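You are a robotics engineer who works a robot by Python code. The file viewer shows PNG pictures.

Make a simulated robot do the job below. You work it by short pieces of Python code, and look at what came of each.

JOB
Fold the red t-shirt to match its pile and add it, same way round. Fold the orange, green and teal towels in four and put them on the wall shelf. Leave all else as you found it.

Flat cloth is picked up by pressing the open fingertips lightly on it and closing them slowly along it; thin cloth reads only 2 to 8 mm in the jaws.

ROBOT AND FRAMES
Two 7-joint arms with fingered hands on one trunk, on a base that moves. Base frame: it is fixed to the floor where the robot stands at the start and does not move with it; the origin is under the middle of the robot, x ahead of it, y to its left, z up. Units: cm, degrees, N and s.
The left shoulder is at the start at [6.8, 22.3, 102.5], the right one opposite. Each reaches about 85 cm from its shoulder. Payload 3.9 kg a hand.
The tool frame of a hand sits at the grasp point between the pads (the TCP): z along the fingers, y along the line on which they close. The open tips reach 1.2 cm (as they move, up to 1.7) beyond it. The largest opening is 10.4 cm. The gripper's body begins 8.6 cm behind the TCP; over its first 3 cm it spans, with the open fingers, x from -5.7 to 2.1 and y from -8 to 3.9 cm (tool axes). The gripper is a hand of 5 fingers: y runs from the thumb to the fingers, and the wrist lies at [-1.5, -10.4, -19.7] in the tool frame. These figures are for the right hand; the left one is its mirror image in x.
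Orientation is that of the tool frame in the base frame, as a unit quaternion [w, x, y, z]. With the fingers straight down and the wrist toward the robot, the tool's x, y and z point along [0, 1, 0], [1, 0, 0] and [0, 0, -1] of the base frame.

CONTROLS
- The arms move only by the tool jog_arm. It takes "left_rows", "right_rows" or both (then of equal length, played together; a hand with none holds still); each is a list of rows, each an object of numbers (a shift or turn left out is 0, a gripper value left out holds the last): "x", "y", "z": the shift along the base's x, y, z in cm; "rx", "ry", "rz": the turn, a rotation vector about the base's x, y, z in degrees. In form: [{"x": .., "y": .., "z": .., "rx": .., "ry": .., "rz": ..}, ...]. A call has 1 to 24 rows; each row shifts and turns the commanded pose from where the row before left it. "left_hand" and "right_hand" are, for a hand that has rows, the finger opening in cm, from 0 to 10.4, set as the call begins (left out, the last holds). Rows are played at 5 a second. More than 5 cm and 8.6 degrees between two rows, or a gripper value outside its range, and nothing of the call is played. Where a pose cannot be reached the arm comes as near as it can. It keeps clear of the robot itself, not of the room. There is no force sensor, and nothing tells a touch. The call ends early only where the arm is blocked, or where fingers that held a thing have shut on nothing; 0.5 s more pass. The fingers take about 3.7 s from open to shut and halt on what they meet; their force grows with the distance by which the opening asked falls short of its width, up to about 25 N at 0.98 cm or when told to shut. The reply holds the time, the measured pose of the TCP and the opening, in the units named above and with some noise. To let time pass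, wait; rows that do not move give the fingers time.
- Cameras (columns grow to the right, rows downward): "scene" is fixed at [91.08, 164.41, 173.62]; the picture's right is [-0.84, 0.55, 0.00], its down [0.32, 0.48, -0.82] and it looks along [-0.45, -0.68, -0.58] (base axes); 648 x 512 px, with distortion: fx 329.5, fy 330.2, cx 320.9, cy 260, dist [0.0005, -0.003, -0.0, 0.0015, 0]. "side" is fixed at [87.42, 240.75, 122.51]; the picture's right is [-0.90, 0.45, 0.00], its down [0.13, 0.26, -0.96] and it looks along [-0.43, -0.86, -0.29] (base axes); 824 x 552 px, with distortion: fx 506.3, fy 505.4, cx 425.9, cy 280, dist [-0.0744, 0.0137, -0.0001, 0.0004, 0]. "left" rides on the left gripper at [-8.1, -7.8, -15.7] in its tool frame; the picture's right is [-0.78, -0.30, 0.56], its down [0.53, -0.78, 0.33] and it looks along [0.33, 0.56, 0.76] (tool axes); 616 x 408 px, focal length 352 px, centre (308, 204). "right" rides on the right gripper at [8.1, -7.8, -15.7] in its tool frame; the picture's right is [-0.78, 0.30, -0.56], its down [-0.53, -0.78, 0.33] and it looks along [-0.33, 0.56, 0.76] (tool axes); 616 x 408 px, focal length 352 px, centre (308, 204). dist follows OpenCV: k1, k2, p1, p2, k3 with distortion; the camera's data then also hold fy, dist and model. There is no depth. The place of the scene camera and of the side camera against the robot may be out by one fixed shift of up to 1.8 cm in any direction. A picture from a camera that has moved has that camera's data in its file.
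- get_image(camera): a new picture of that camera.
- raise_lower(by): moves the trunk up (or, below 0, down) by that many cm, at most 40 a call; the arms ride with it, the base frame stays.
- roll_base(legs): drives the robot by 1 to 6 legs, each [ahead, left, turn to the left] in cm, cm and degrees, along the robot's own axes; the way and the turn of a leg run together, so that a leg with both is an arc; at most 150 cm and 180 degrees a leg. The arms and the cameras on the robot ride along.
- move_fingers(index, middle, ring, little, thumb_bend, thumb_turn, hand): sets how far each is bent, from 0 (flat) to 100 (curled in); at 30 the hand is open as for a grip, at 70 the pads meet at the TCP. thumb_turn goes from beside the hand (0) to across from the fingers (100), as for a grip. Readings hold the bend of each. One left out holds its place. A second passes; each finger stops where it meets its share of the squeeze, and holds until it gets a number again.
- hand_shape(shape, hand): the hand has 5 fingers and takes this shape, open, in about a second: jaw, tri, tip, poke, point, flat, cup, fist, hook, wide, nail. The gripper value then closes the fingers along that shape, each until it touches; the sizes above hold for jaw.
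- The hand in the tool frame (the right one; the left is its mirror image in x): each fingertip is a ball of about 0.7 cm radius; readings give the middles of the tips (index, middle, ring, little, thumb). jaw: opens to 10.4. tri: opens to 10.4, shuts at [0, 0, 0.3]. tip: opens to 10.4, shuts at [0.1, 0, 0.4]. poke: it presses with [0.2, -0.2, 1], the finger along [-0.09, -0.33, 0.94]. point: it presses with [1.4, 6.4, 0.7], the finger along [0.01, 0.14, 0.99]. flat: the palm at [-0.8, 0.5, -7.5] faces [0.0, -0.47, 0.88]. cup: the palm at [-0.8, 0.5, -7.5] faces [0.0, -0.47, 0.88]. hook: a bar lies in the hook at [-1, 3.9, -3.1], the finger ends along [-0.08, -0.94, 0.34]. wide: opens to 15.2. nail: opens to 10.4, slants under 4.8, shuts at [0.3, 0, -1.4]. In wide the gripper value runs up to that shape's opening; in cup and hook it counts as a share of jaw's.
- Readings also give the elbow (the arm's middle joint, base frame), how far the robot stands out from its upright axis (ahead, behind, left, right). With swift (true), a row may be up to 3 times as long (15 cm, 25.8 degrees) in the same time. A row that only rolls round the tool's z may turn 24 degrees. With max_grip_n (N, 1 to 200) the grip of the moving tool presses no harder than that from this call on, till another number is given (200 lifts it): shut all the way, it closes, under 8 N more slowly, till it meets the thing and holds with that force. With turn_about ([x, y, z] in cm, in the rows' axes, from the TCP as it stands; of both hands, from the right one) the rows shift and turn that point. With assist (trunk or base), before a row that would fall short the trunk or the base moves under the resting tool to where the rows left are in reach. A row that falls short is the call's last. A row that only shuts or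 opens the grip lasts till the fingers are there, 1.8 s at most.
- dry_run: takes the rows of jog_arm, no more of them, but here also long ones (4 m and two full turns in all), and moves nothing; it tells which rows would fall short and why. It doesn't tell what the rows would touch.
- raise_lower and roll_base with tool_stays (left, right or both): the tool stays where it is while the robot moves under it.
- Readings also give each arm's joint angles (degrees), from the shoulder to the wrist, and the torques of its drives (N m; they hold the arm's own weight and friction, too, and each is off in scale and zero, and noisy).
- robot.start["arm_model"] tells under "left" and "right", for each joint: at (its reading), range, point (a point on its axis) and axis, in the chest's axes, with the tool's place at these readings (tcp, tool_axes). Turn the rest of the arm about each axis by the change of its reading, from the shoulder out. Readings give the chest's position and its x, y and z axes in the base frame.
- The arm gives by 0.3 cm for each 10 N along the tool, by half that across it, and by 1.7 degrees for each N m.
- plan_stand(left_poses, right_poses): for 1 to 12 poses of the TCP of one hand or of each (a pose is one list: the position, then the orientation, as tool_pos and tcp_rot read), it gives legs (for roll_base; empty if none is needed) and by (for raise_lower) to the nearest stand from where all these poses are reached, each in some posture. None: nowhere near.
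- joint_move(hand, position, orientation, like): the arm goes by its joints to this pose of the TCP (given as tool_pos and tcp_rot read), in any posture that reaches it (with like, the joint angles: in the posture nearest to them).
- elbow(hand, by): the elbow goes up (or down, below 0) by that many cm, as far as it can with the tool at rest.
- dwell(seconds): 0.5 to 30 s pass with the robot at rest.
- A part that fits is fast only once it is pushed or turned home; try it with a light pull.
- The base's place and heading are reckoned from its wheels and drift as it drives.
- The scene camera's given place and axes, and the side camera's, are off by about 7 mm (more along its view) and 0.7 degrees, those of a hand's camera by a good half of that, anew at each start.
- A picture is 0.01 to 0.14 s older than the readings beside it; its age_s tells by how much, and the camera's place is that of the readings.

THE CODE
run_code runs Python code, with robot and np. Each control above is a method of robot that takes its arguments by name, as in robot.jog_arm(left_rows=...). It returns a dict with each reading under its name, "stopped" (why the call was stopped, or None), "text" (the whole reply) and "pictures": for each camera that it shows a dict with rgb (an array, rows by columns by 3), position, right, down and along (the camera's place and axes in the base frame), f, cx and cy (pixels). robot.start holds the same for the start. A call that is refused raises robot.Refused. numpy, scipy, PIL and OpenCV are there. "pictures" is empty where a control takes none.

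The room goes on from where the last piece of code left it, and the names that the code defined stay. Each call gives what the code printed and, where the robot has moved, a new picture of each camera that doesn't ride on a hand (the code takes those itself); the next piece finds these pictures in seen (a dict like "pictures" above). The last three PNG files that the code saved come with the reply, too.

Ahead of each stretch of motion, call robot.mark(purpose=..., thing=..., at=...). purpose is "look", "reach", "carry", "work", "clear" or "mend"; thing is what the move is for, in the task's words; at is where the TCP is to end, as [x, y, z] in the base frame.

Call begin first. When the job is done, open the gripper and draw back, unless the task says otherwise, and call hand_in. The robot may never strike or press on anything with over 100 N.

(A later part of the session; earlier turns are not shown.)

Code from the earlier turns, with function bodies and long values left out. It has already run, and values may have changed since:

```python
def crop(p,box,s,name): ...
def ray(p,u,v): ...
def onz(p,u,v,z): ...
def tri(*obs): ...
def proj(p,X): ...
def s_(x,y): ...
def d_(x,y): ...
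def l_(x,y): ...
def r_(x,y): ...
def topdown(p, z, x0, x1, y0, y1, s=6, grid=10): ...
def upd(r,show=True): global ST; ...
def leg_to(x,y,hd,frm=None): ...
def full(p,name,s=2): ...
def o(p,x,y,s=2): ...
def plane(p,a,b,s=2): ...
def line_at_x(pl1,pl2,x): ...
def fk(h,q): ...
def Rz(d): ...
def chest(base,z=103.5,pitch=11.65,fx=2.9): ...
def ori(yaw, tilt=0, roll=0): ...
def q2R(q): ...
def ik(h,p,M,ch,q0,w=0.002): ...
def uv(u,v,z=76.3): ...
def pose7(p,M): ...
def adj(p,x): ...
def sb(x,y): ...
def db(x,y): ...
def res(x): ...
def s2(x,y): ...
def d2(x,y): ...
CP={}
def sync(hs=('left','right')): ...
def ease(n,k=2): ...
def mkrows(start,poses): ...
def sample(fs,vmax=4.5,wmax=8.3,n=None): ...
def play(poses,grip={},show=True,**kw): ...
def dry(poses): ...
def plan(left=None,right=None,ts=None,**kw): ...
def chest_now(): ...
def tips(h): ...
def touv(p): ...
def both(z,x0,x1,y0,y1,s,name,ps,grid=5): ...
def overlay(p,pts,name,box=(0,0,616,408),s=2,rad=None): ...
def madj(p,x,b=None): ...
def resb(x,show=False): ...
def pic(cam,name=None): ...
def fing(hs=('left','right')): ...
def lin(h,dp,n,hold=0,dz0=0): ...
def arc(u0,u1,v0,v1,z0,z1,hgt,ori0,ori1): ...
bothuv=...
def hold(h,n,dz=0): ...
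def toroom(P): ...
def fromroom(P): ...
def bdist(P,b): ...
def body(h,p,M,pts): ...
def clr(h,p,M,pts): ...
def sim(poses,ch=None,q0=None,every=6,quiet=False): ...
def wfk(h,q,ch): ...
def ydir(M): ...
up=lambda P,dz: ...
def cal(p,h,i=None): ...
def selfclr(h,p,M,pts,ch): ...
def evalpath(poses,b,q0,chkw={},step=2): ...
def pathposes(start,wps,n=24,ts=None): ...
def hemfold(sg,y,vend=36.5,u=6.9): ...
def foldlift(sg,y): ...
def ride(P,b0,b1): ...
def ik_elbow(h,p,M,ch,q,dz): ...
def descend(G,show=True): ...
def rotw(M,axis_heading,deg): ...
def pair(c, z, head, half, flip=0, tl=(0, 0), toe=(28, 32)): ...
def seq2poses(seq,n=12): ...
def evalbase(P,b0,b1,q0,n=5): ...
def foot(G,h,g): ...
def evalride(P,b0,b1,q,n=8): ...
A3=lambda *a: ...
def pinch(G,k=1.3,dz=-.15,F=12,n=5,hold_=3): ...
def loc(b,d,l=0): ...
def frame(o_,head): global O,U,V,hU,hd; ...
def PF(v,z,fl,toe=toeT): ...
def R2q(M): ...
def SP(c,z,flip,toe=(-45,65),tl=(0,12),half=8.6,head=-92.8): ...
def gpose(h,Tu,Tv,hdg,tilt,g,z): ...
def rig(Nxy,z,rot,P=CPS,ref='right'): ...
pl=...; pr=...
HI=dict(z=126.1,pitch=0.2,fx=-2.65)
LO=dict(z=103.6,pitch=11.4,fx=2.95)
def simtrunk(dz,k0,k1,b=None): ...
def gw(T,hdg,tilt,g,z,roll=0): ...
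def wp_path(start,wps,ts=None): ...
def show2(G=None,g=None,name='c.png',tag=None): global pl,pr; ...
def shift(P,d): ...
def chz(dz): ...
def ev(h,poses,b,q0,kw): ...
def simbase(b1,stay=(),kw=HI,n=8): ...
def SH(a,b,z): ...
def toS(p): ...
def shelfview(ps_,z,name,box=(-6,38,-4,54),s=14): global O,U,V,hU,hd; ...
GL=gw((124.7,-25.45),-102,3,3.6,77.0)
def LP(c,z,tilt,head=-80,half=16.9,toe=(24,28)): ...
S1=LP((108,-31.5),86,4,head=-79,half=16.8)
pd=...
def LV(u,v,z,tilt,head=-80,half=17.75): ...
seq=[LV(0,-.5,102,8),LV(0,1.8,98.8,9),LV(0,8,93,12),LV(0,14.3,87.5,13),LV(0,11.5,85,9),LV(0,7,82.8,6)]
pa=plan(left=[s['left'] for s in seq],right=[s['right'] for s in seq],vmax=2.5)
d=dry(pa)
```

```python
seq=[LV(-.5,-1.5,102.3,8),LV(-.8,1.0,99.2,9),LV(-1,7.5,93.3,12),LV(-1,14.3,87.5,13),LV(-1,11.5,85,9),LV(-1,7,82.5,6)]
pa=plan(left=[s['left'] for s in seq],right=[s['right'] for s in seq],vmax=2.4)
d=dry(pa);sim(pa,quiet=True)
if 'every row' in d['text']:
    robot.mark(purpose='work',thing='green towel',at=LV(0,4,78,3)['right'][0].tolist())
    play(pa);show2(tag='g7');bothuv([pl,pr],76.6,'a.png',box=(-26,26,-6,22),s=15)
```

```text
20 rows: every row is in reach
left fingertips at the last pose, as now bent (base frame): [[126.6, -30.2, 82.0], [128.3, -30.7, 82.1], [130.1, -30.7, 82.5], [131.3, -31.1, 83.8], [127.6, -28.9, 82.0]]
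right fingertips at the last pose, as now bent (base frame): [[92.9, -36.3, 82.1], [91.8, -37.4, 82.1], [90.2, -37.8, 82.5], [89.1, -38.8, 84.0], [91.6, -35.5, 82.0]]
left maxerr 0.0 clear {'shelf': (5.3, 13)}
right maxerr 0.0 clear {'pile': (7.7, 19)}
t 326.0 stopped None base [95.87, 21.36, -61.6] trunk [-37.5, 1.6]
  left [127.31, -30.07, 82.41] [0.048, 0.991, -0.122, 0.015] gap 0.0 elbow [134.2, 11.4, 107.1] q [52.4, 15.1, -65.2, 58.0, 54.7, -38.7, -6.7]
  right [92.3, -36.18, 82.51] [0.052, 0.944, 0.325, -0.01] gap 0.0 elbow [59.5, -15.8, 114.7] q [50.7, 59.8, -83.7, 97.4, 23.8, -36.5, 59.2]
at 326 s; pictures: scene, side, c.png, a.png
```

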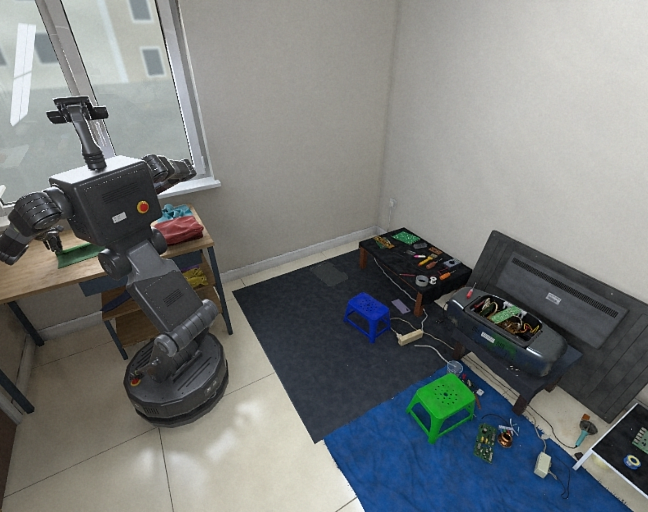

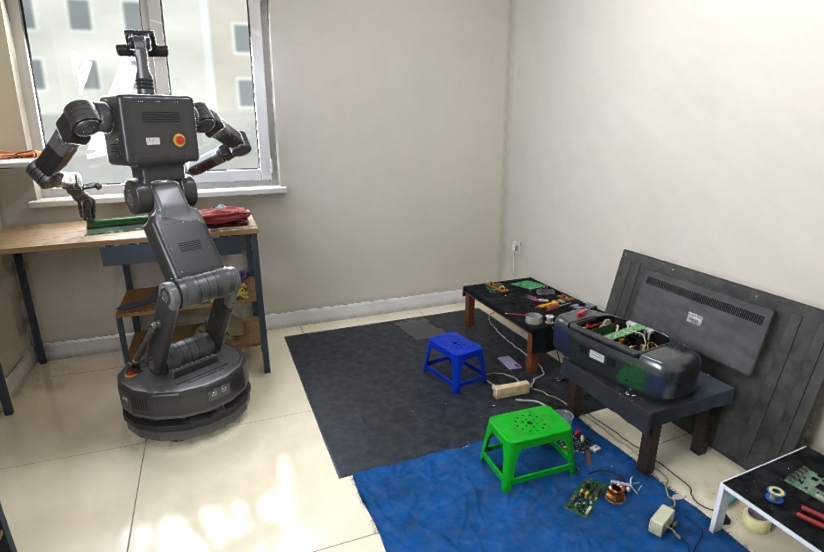

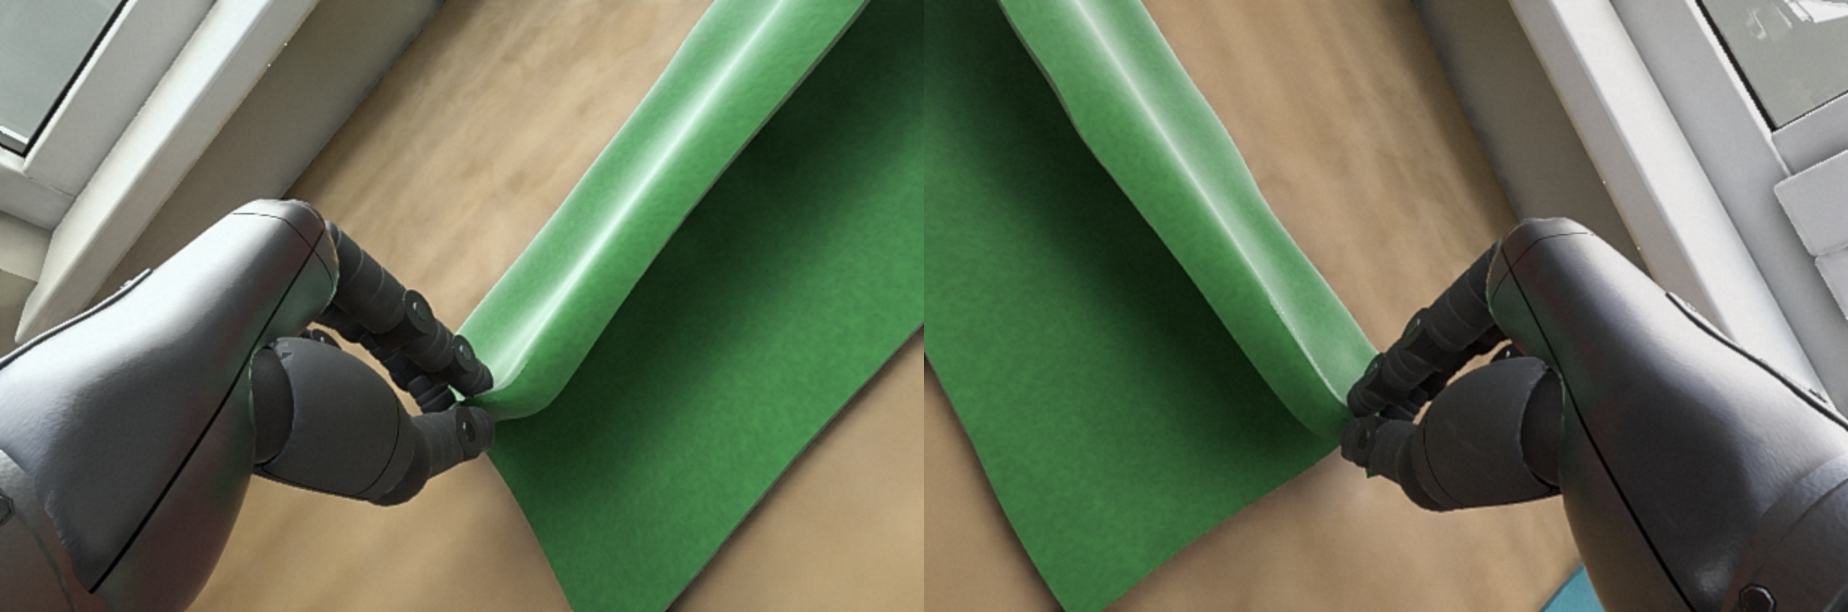

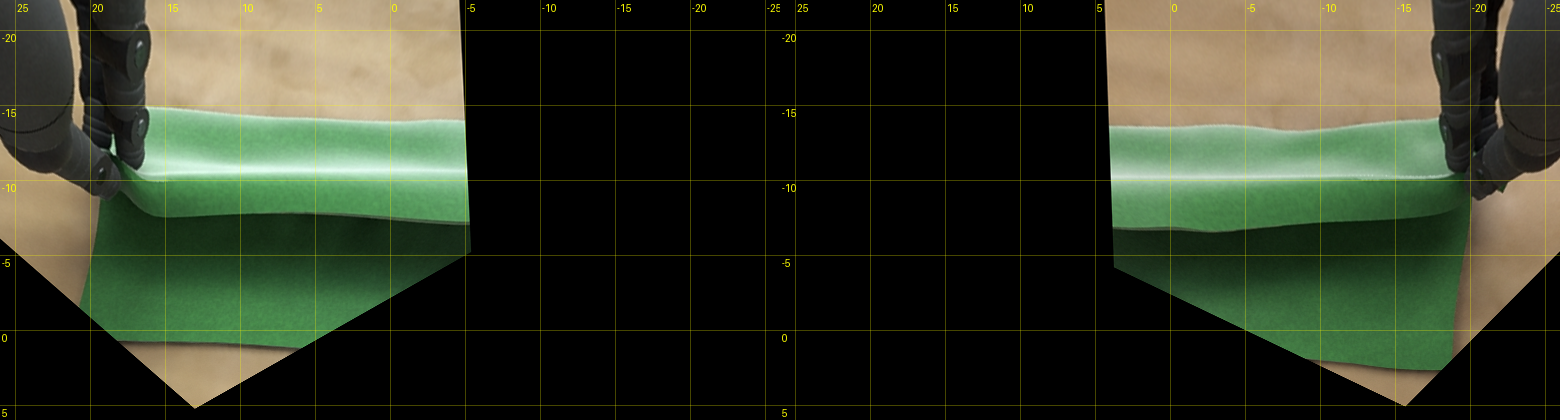

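```python
seq=[LV(1.0,4.6,80.4,4,head=-82,half=17.6),LV(2.1,2.7,78.7,3,head=-83,half=17.5),LV(2.2,2.4,77.85,3,head=-83,half=17.4)]
pa=plan(left=[s['left'] for s in seq],right=[s['right'] for s in seq],n=7)
d=dry(pa);sim(pa,quiet=True)
play(pa,show=False);fing()
show2(name='b.png',tag='g8');bothuv([pl,pr],76.8,'a.png',box=(-26,26,-8,20),s=15)
```

```text
7 rows: every row is in reach
left fingertips at the last pose, as now bent (base frame): [[128.7, -26.1, 77.3], [130.3, -26.5, 77.4], [132.2, -26.7, 77.7], [133.4, -27.3, 79.1], [129.8, -24.8, 77.4]]
right fingertips at the last pose, as now bent (base frame): [[95.4, -30.3, 77.5], [94.3, -31.3, 77.5], [92.7, -31.7, 77.8], [91.6, -32.6, 79.3], [94.2, -29.4, 77.4]]
left maxerr 0.0 clear {'shelf': (6.6, 3), 'table': (4.5, 6)}
right maxerr 0.0 clear {'table': (4.5, 6), 'pile': (7.4, 6)}
left cmd [129.35 -25.86  77.85] meas [129.58, -25.98, 78.05] gap 0.0 [[-0.68, 0.42, 0.51], [0.97, 0.29, 0.24], [2.86, 0.01, 0.11], [4.18, 0.18, -1.17], [0.04, -1.21, 0.29]] [69.0, 71.0, 71.0, 72.0, 68.0, 100.0] [14.22, -1.49, 2.69, 1.27, 0.21, 0.16, 0.35]
right cmd [ 94.81 -30.1   77.85] meas [94.91, -30.24, 78.13] gap 0.0 [[0.36, 0.38, 0.36], [-1.18, 0.61, 0.4], [-2.72, -0.03, 0.15], [-4.26, 0.26, -1.38], [-0.09, -1.04, 0.33]] [68.0, 70.0, 72.0, 72.0, 70.0, 100.0] [6.47, 4.59, 3.6, 2.86, 0.13, 0.07, 0.01]
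at 328 s; pictures: scene, side, b.png, a.png
```

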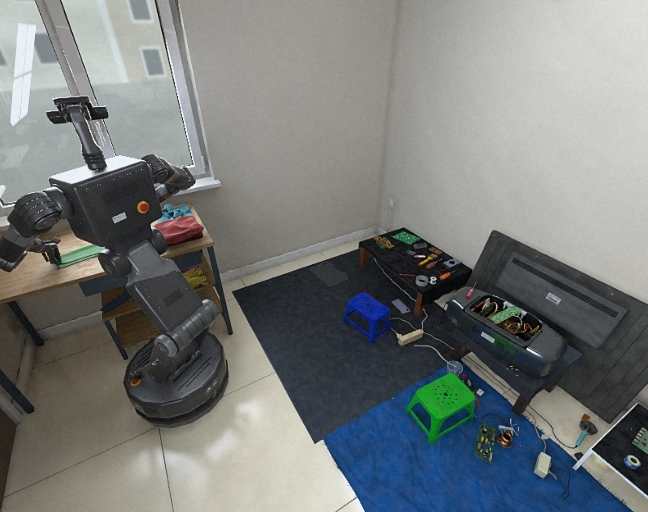

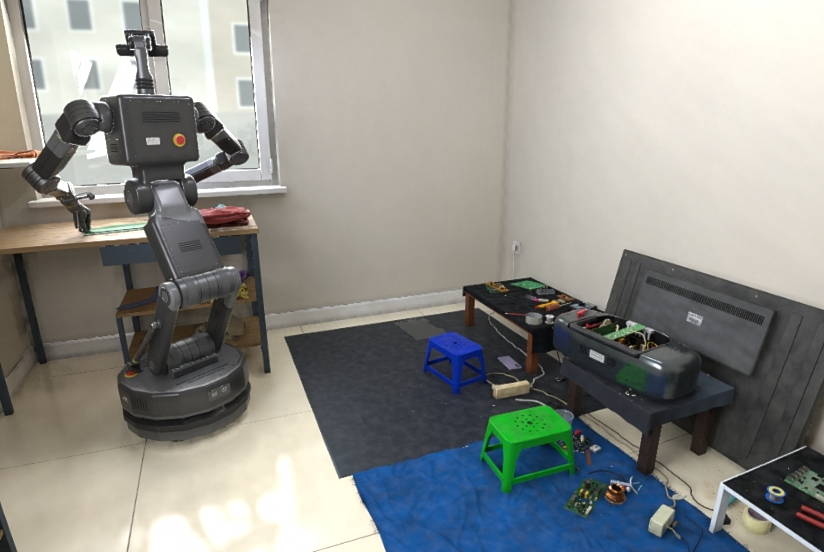

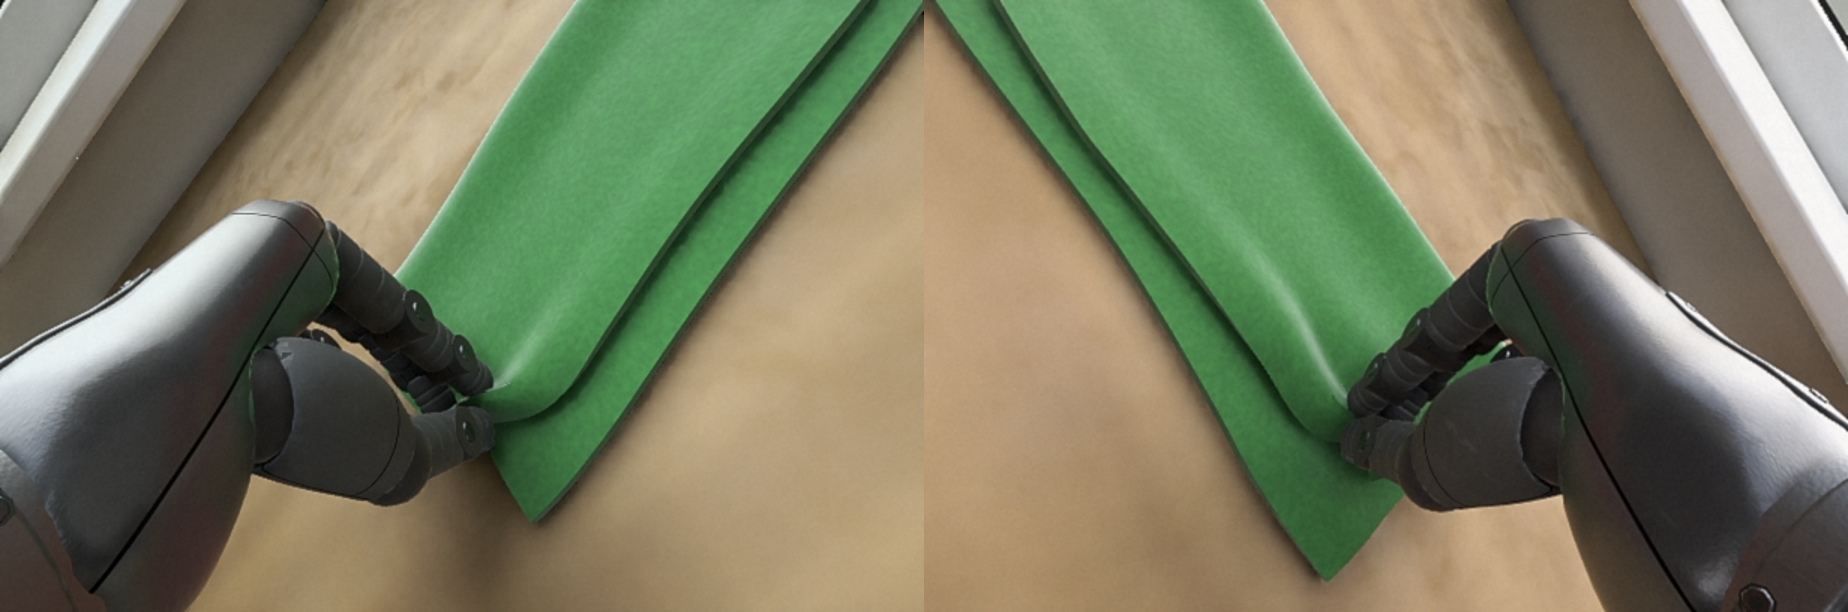

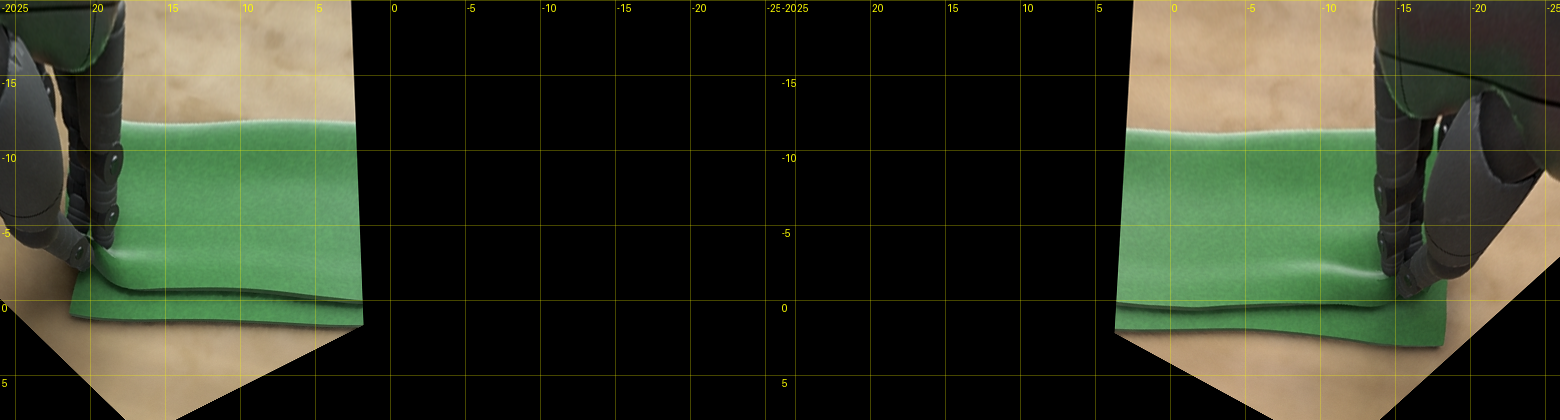

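```python
E=LV(2.2,0.95,77.85,3,head=-83.6,half=17.35)
pa={h:[((CP[h][0]*.7+E[h][0]*.3)+A3(0,0,.7),E[h][1]),((CP[h][0]*.15+E[h][0]*.85)+A3(0,0,.7),E[h][1]),up(E[h],.25),E[h]] for h in E}
play(pa,show=False)
robot.mark(purpose='clear',thing='green towel',at=[90,-34,91])
pa={h:lin(h,-ydir(E[h][1])*1.7,6,1) for h in E}
W={'left':[up(pa['left'][-1],3),(A3(128,-20,93),ori(-108,4))],'right':[up(pa['right'][-1],3),(A3(91,-33,91),ori(-25,3))]}
for h in pa: pa[h]+=pathposes(pa[h][-1],W[h],9)[1:]
d=dry(pa);sim(pa,quiet=True)
if 'every row' in d['text']:
    play(pa,grip={'left':4.0,'right':4.0})
    show2(tag='g9');both(76.8,83,138,-47,-17,14,'a.png',[pl,pr]);simtrunk(0,HI,LO)
```

```text
15 rows: every row is in reach
left fingertips at the last pose, as now bent (base frame): [[127.4, -20.2, 92.4], [129.0, -20.7, 92.6], [130.8, -20.9, 92.8], [132.1, -21.5, 94.1], [128.5, -18.9, 92.5]]
right fingertips at the last pose, as now bent (base frame): [[91.6, -32.9, 90.6], [91.2, -34.3, 90.6], [90.0, -35.5, 90.9], [89.4, -36.9, 92.3], [90.1, -32.7, 90.6]]
left maxerr 0.0 clear {'shelf': (3.6, 10), 'table': (4.5, 6)}
right maxerr 0.0 clear {'table': (4.5, 6), 'pile': (6.2, 6)}
t 332.6 stopped None base [95.87, 21.36, -61.6] trunk [-37.5, 1.6]
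  left [128.18, -20.11, 92.95] [0.034, 0.987, -0.156, -0.003] gap 4.12 elbow [142.2, 19.7, 110.0] q [52.2, 35.8, -61.4, 94.0, 57.9, -54.7, 3.3]
  right [91.05, -33.05, 91.01] [0.022, 0.843, 0.537, 0.014] gap 4.08 elbow [55.8, -15.1, 121.5] q [68.8, 70.5, -93.1, 103.0, 79.1, -29.1, -2.9]
left 0.0 [ 83.  37. -48. 111.  72. -84.  18.] [147.  12.  95.] {'shelf': 5.1}
right 0.0 [ 98.  83. -71. 120.  97. -63.   1.] [ 54. -16. 103.] {}
at 333 s; pictures: scene, side, c.png, a.png
```

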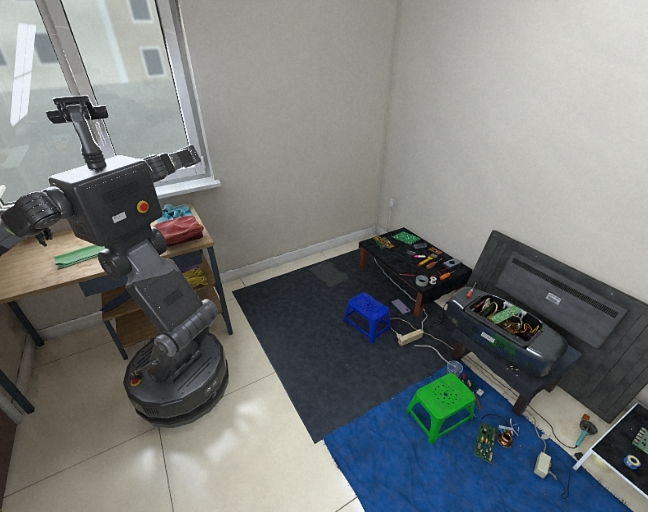

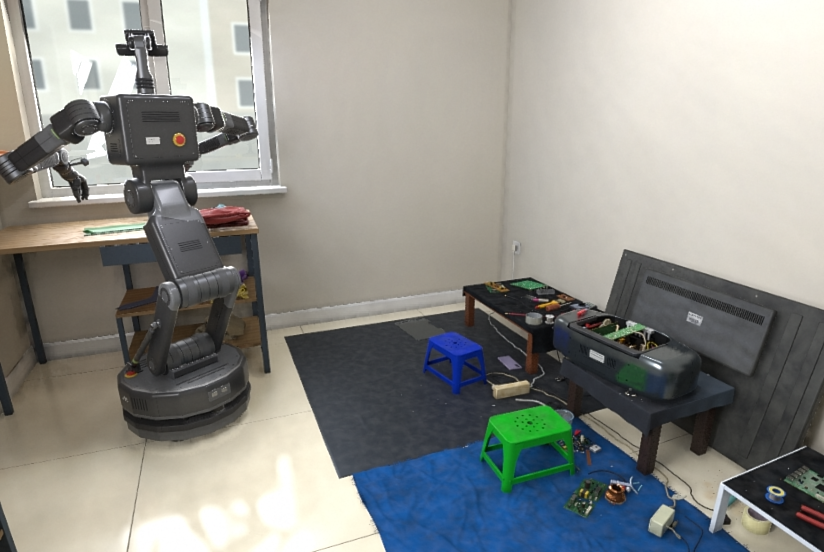

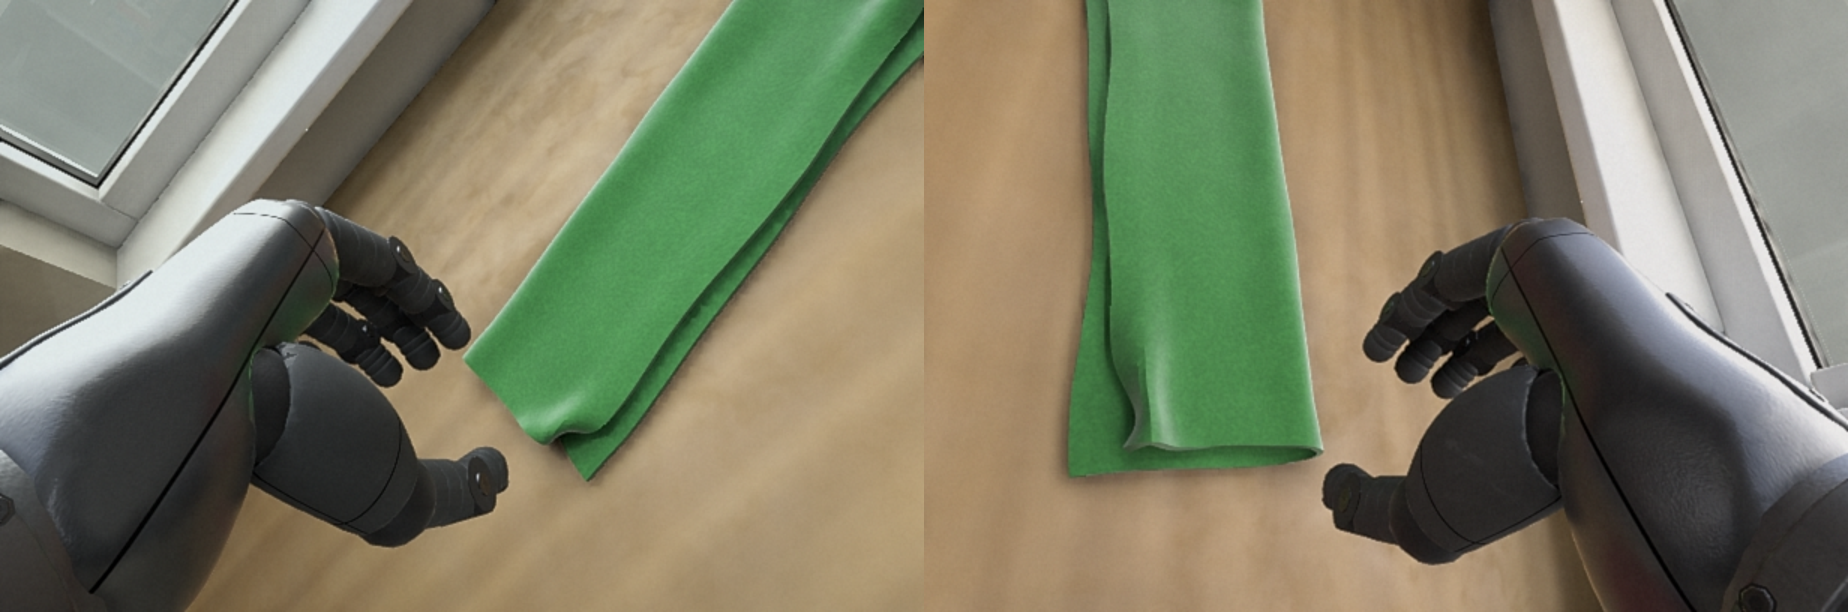

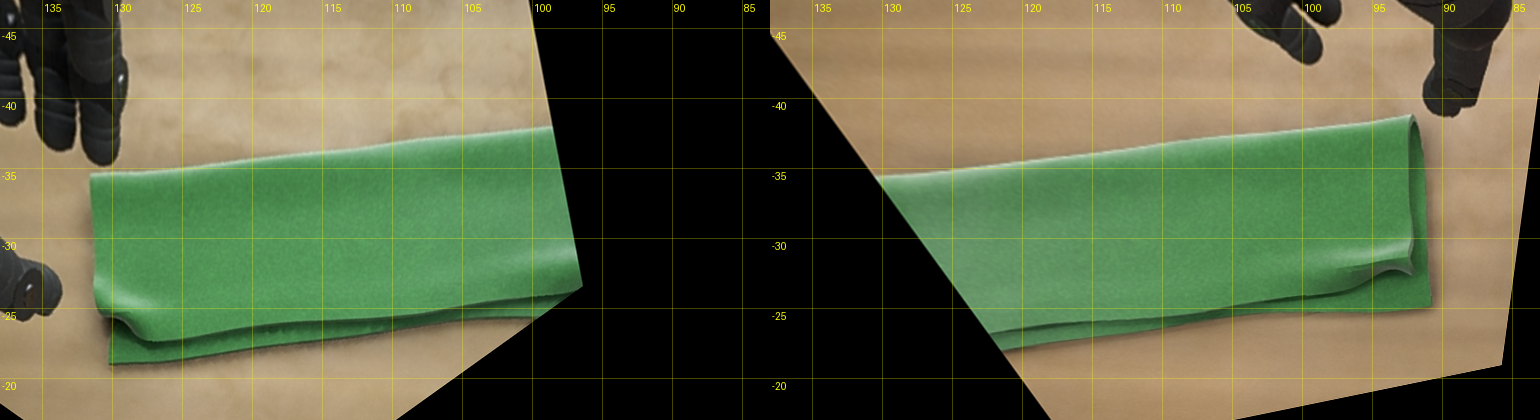

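```python
robot.mark(purpose='reach',thing='green towel',at=[94.5,-31.6,77.3])
r=robot.raise_lower(by=-22,tool_stays='both');upd(r,False);sync()
GR=gw((91.6,-32.0),6,4,4.6,77.25)
PK=(A3(130,-6,97),ori(-108,0))
pa=plan(left=[PK],right=[up(GR,5)])
d=dry(pa);sim(pa,every=3)
if 'every row' in d['text']:
    play(pa,grip={'right':4.6})
    show2({'right':GR},{'right':4.6},tag='g10')
    both(76.6,83,108,-43,-20,30,'a.png',[pr])
```

```text
6 rows: every row is in reach
left fingertips at the last pose, as now bent (base frame): [[128.6, -8.4, 96.5], [130.2, -8.9, 96.5], [131.8, -9.5, 96.9], [133.1, -10.2, 98.1], [130.9, -3.3, 96.6]]
right fingertips at the last pose, as now bent (base frame): [[97.3, -30.8, 82.0], [97.4, -32.5, 82.0], [97.7, -34.1, 82.4], [97.9, -35.7, 83.6], [91.9, -32.0, 81.7]]
  l 0 [128. -19.  93.] q [ 84.  39. -48. 112.  74. -85.  18.] err 0.0 elb [148.  12.  96.] wr [133.  -8. 112.]
  l 3 [130.  -9.  96.] q [ 84.  51. -41. 125.  86. -91.  22.] err 0.0 elb [150.  19.  98.] wr [134.   0. 116.]
  l 5 [130.  -6.  97.] q [ 85.  55. -38. 129.  92. -92.  23.] err 0.0 elb [151.  22.  99.] wr [135.   3. 117.]
left maxerr 0.0 clear {'shelf': (5.4, 0)}
  r 0 [ 91. -33.  90.] q [ 99.  83. -74. 119.  97. -62.  -1.] err 0.0 elb [ 54. -16. 103.] wr [ 80. -30. 110.]
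  r 3 [ 94. -32.  84.] q [ 91.  78. -77. 113. 108. -57. -30.] err 0.0 elb [ 56. -18. 102.] wr [ 82. -33. 103.]
  r 5 [ 95. -32.  82.] q [ 89.  75. -78. 110. 112. -57. -40.] err 0.0 elb [ 57. -19. 101.] wr [ 83. -34. 101.]
right maxerr 0.0 clear {'pile': (7.6, 5)}
t 338.5 stopped None base [95.87, 21.36, -61.6] trunk [-15.5, 23.6]
  left [130.06, -5.99, 96.89] [0.0, 0.988, -0.155, -0.002] gap 4.12 elbow [150.8, 21.8, 98.5] q [83.7, 55.5, -36.9, 128.9, 91.6, -92.0, 22.7]
  right [94.65, -31.6, 82.19] [0.024, 0.667, 0.744, 0.027] gap 4.54 elbow [56.8, -19.0, 100.91] q [87.7, 74.9, -77.1, 110.5, 111.4, -57.2, -39.8]
at 338 s; pictures: scene, side, c.png, a.png
```

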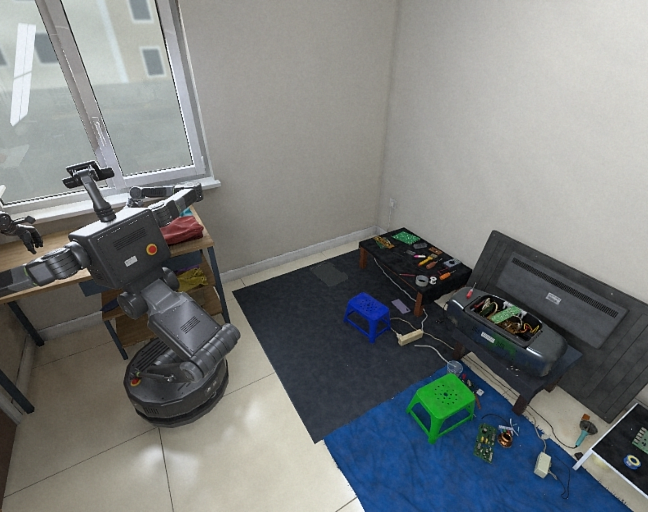

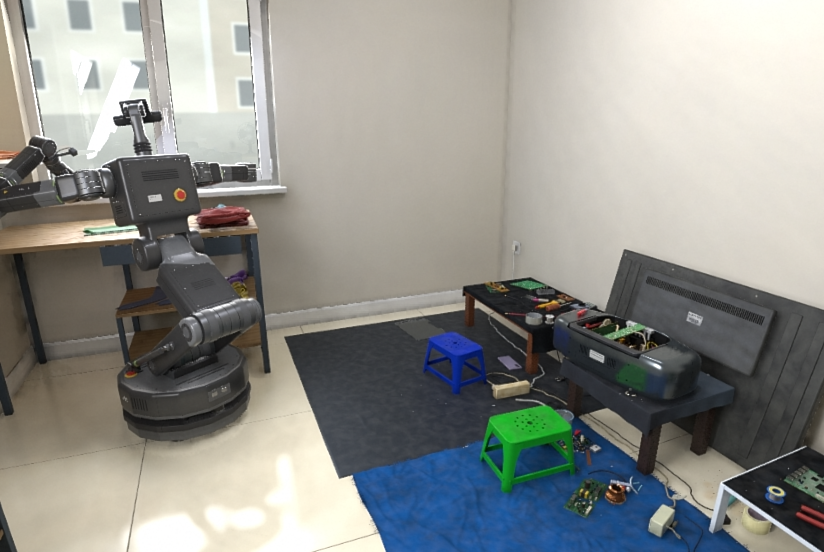

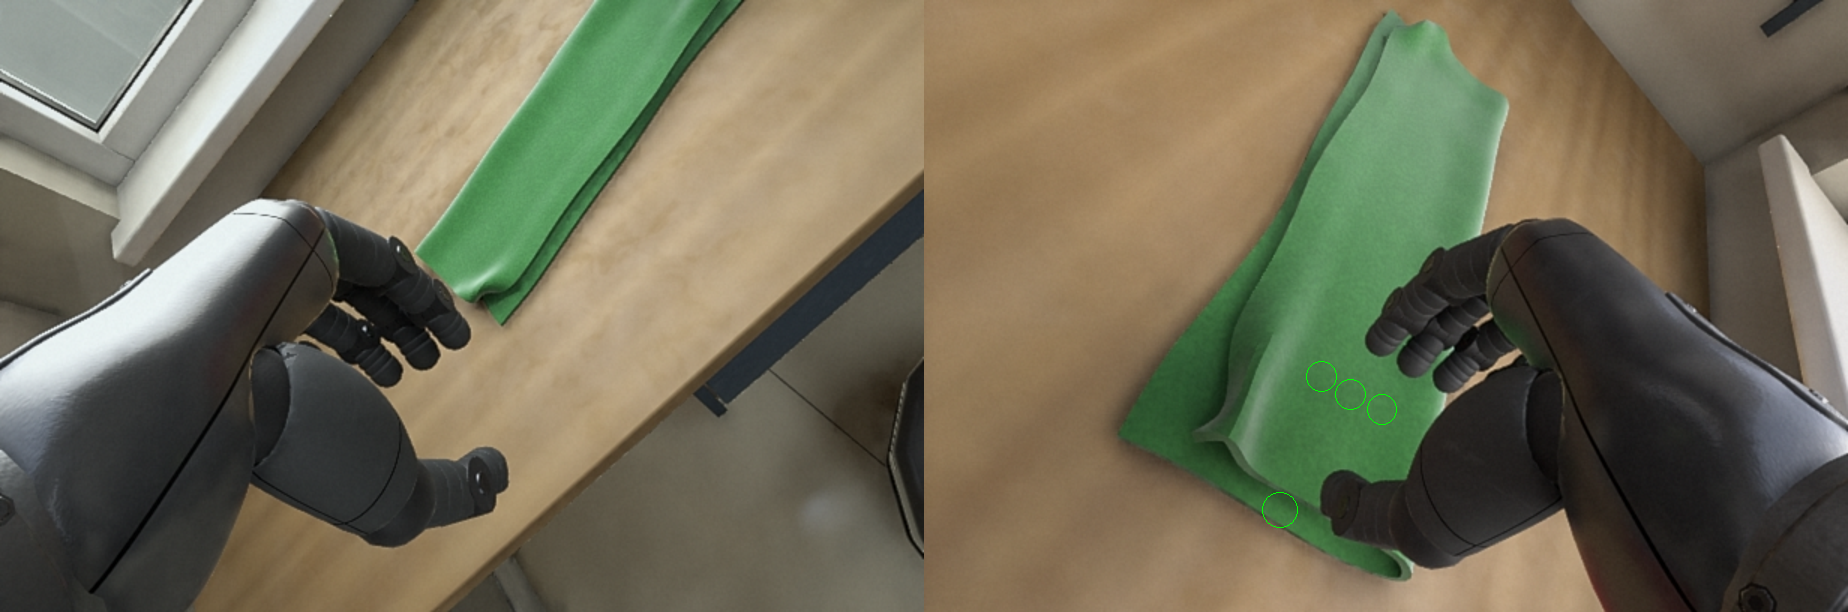

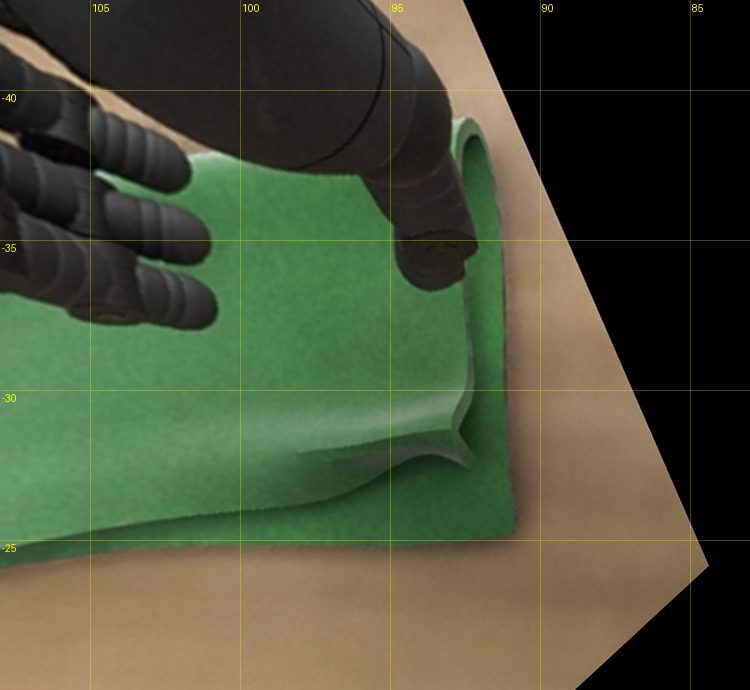

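```python
GR=gw((91.6,-31.8),6,4,4.6,77.2)
descend({'right':GR},show=False)
pinch({'right':GR},k=1.9,dz=-.1,F=14,n=8,hold_=3)
robot.mark(purpose='work',thing='green towel',at=[125,-28,79.6])
play(plan(right=[(CP['right'][0]+A3(2.5,0.25,8),ori(6,1))],n=5))
show2(tag='g11');both(76.8,98,138,-42,-14,20,'a.png',[pl])
```

```text
right cmd [ 96.47 -31.29  77.1 ] meas [96.61, -31.24, 77.51] gap 0.48 [[0.62, 0.85, 0.32], [-1.09, 0.89, 0.43], [-2.83, 0.29, 0.12], [-4.27, 0.31, -1.17], [-0.14, -1.48, 0.29]] [68.0, 68.0, 71.0, 71.0, 65.0, 100.0] [6.42, 3.53, 4.79, 0.01, -0.17, 0.12, -0.11]
t 344.1 stopped None base [95.87, 21.36, -61.6] trunk [-15.5, 23.6]
  left [130.06, -5.98, 96.92] [0.0, 0.988, -0.155, -0.002] gap 4.12 elbow [150.8, 21.7, 98.5] q [84.0, 55.4, -36.8, 128.9, 91.7, -92.2, 22.9]
  right [99.09, -31.01, 85.13] [0.006, 0.668, 0.744, 0.007] gap 0.28 elbow [60.6, -22.1, 101.3] q [93.9, 66.6, -77.1, 110.1, 106.1, -62.2, -28.0]
at 344 s; pictures: scene, side, c.png, a.png
```

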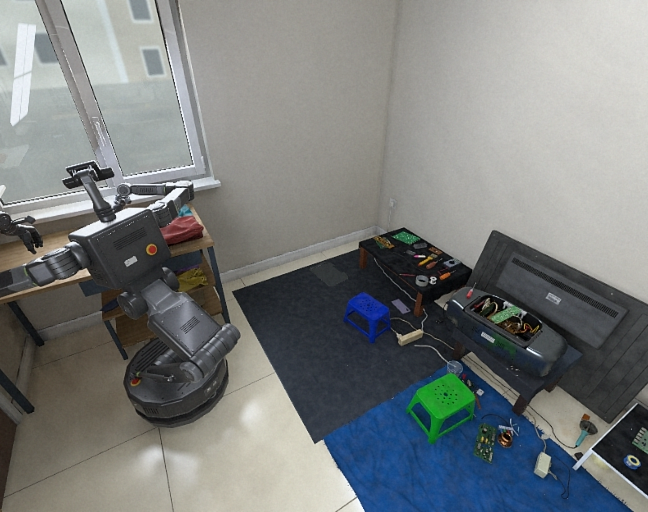

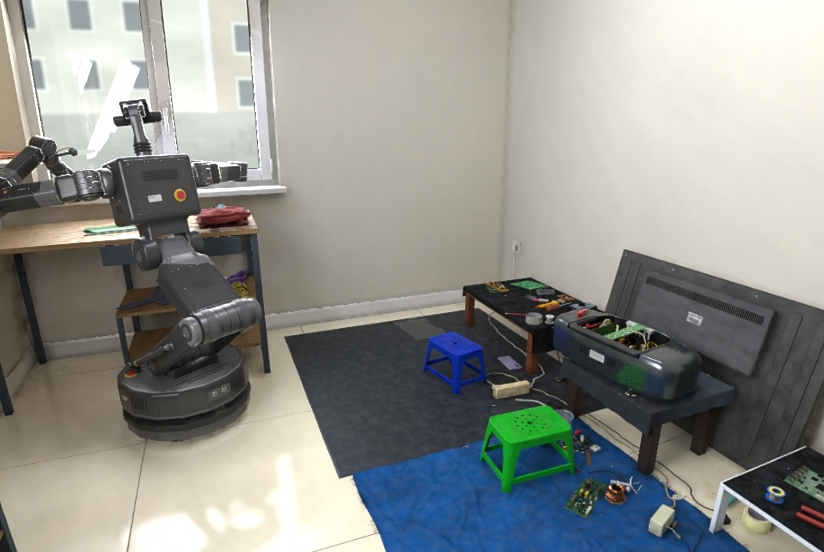

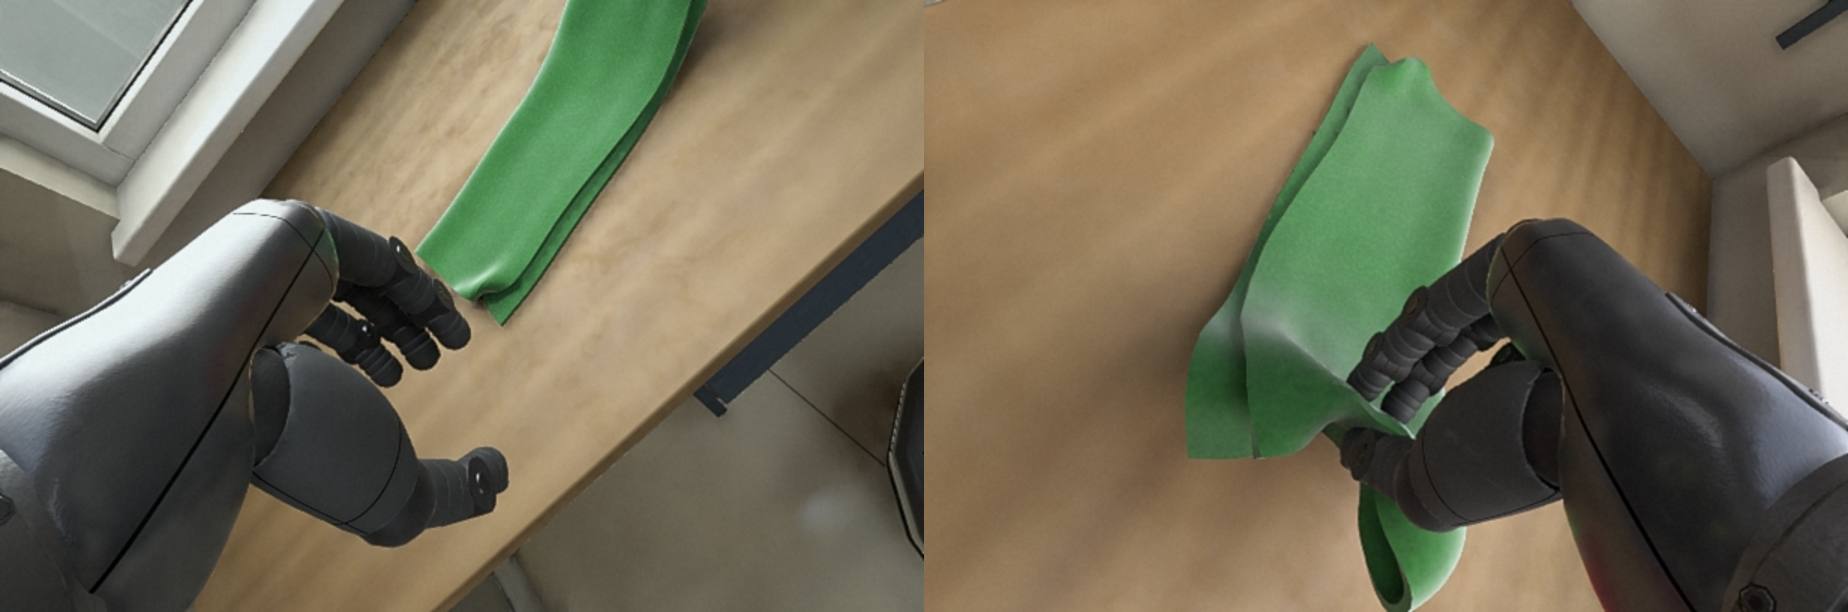

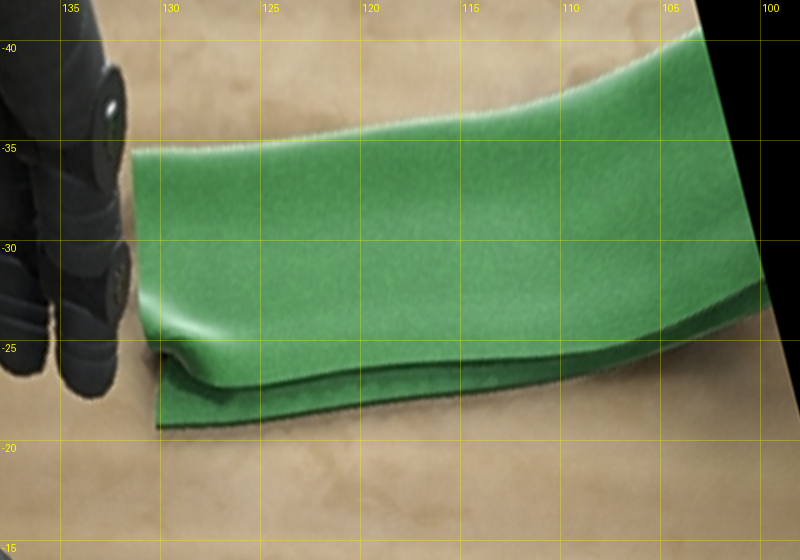

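```python
W=[(A3(105.5,-30.3,90.5),ori(6,-3)),(A3(114.5,-29.2,90.5),ori(6,-10)),(A3(122,-28.3,86),ori(6,-17)),(A3(125.2,-27.9,81.8),ori(6,-22))]
pa=plan(right=W,vmax=3);d=dry(pa);sim(pa,quiet=True)
if 'every row' in d['text']:
    play(pa)
    show2(tag='g12');both(76.9,102,137,-42,-14,22,'a.png',[pl,pr])
```

```text
14 rows: every row is in reach
right fingertips at the last pose, as now bent (base frame): [[125.8, -27.3, 81.0], [126.0, -29.0, 81.0], [125.7, -30.7, 81.6], [126.4, -32.1, 82.8], [123.9, -28.2, 82.0]]
right maxerr 0.0 clear {'table': (6.9, 13)}
t 347.4 stopped None base [95.87, 21.36, -61.6] trunk [-15.5, 23.6]
  left [130.16, -5.93, 96.88] [0.0, 0.988, -0.156, -0.003] gap 4.12 elbow [150.9, 21.6, 98.5] q [84.3, 55.4, -36.8, 129.1, 91.9, -92.3, 23.1]
  right [125.39, -27.83, 81.82] [-0.125, 0.656, 0.731, -0.144] gap 0.12 elbow [93.0, -25.1, 103.4] q [102.6, 7.3, -89.0, 64.8, 92.9, -76.6, -10.7]
at 347 s; pictures: scene, side, c.png, a.png
```

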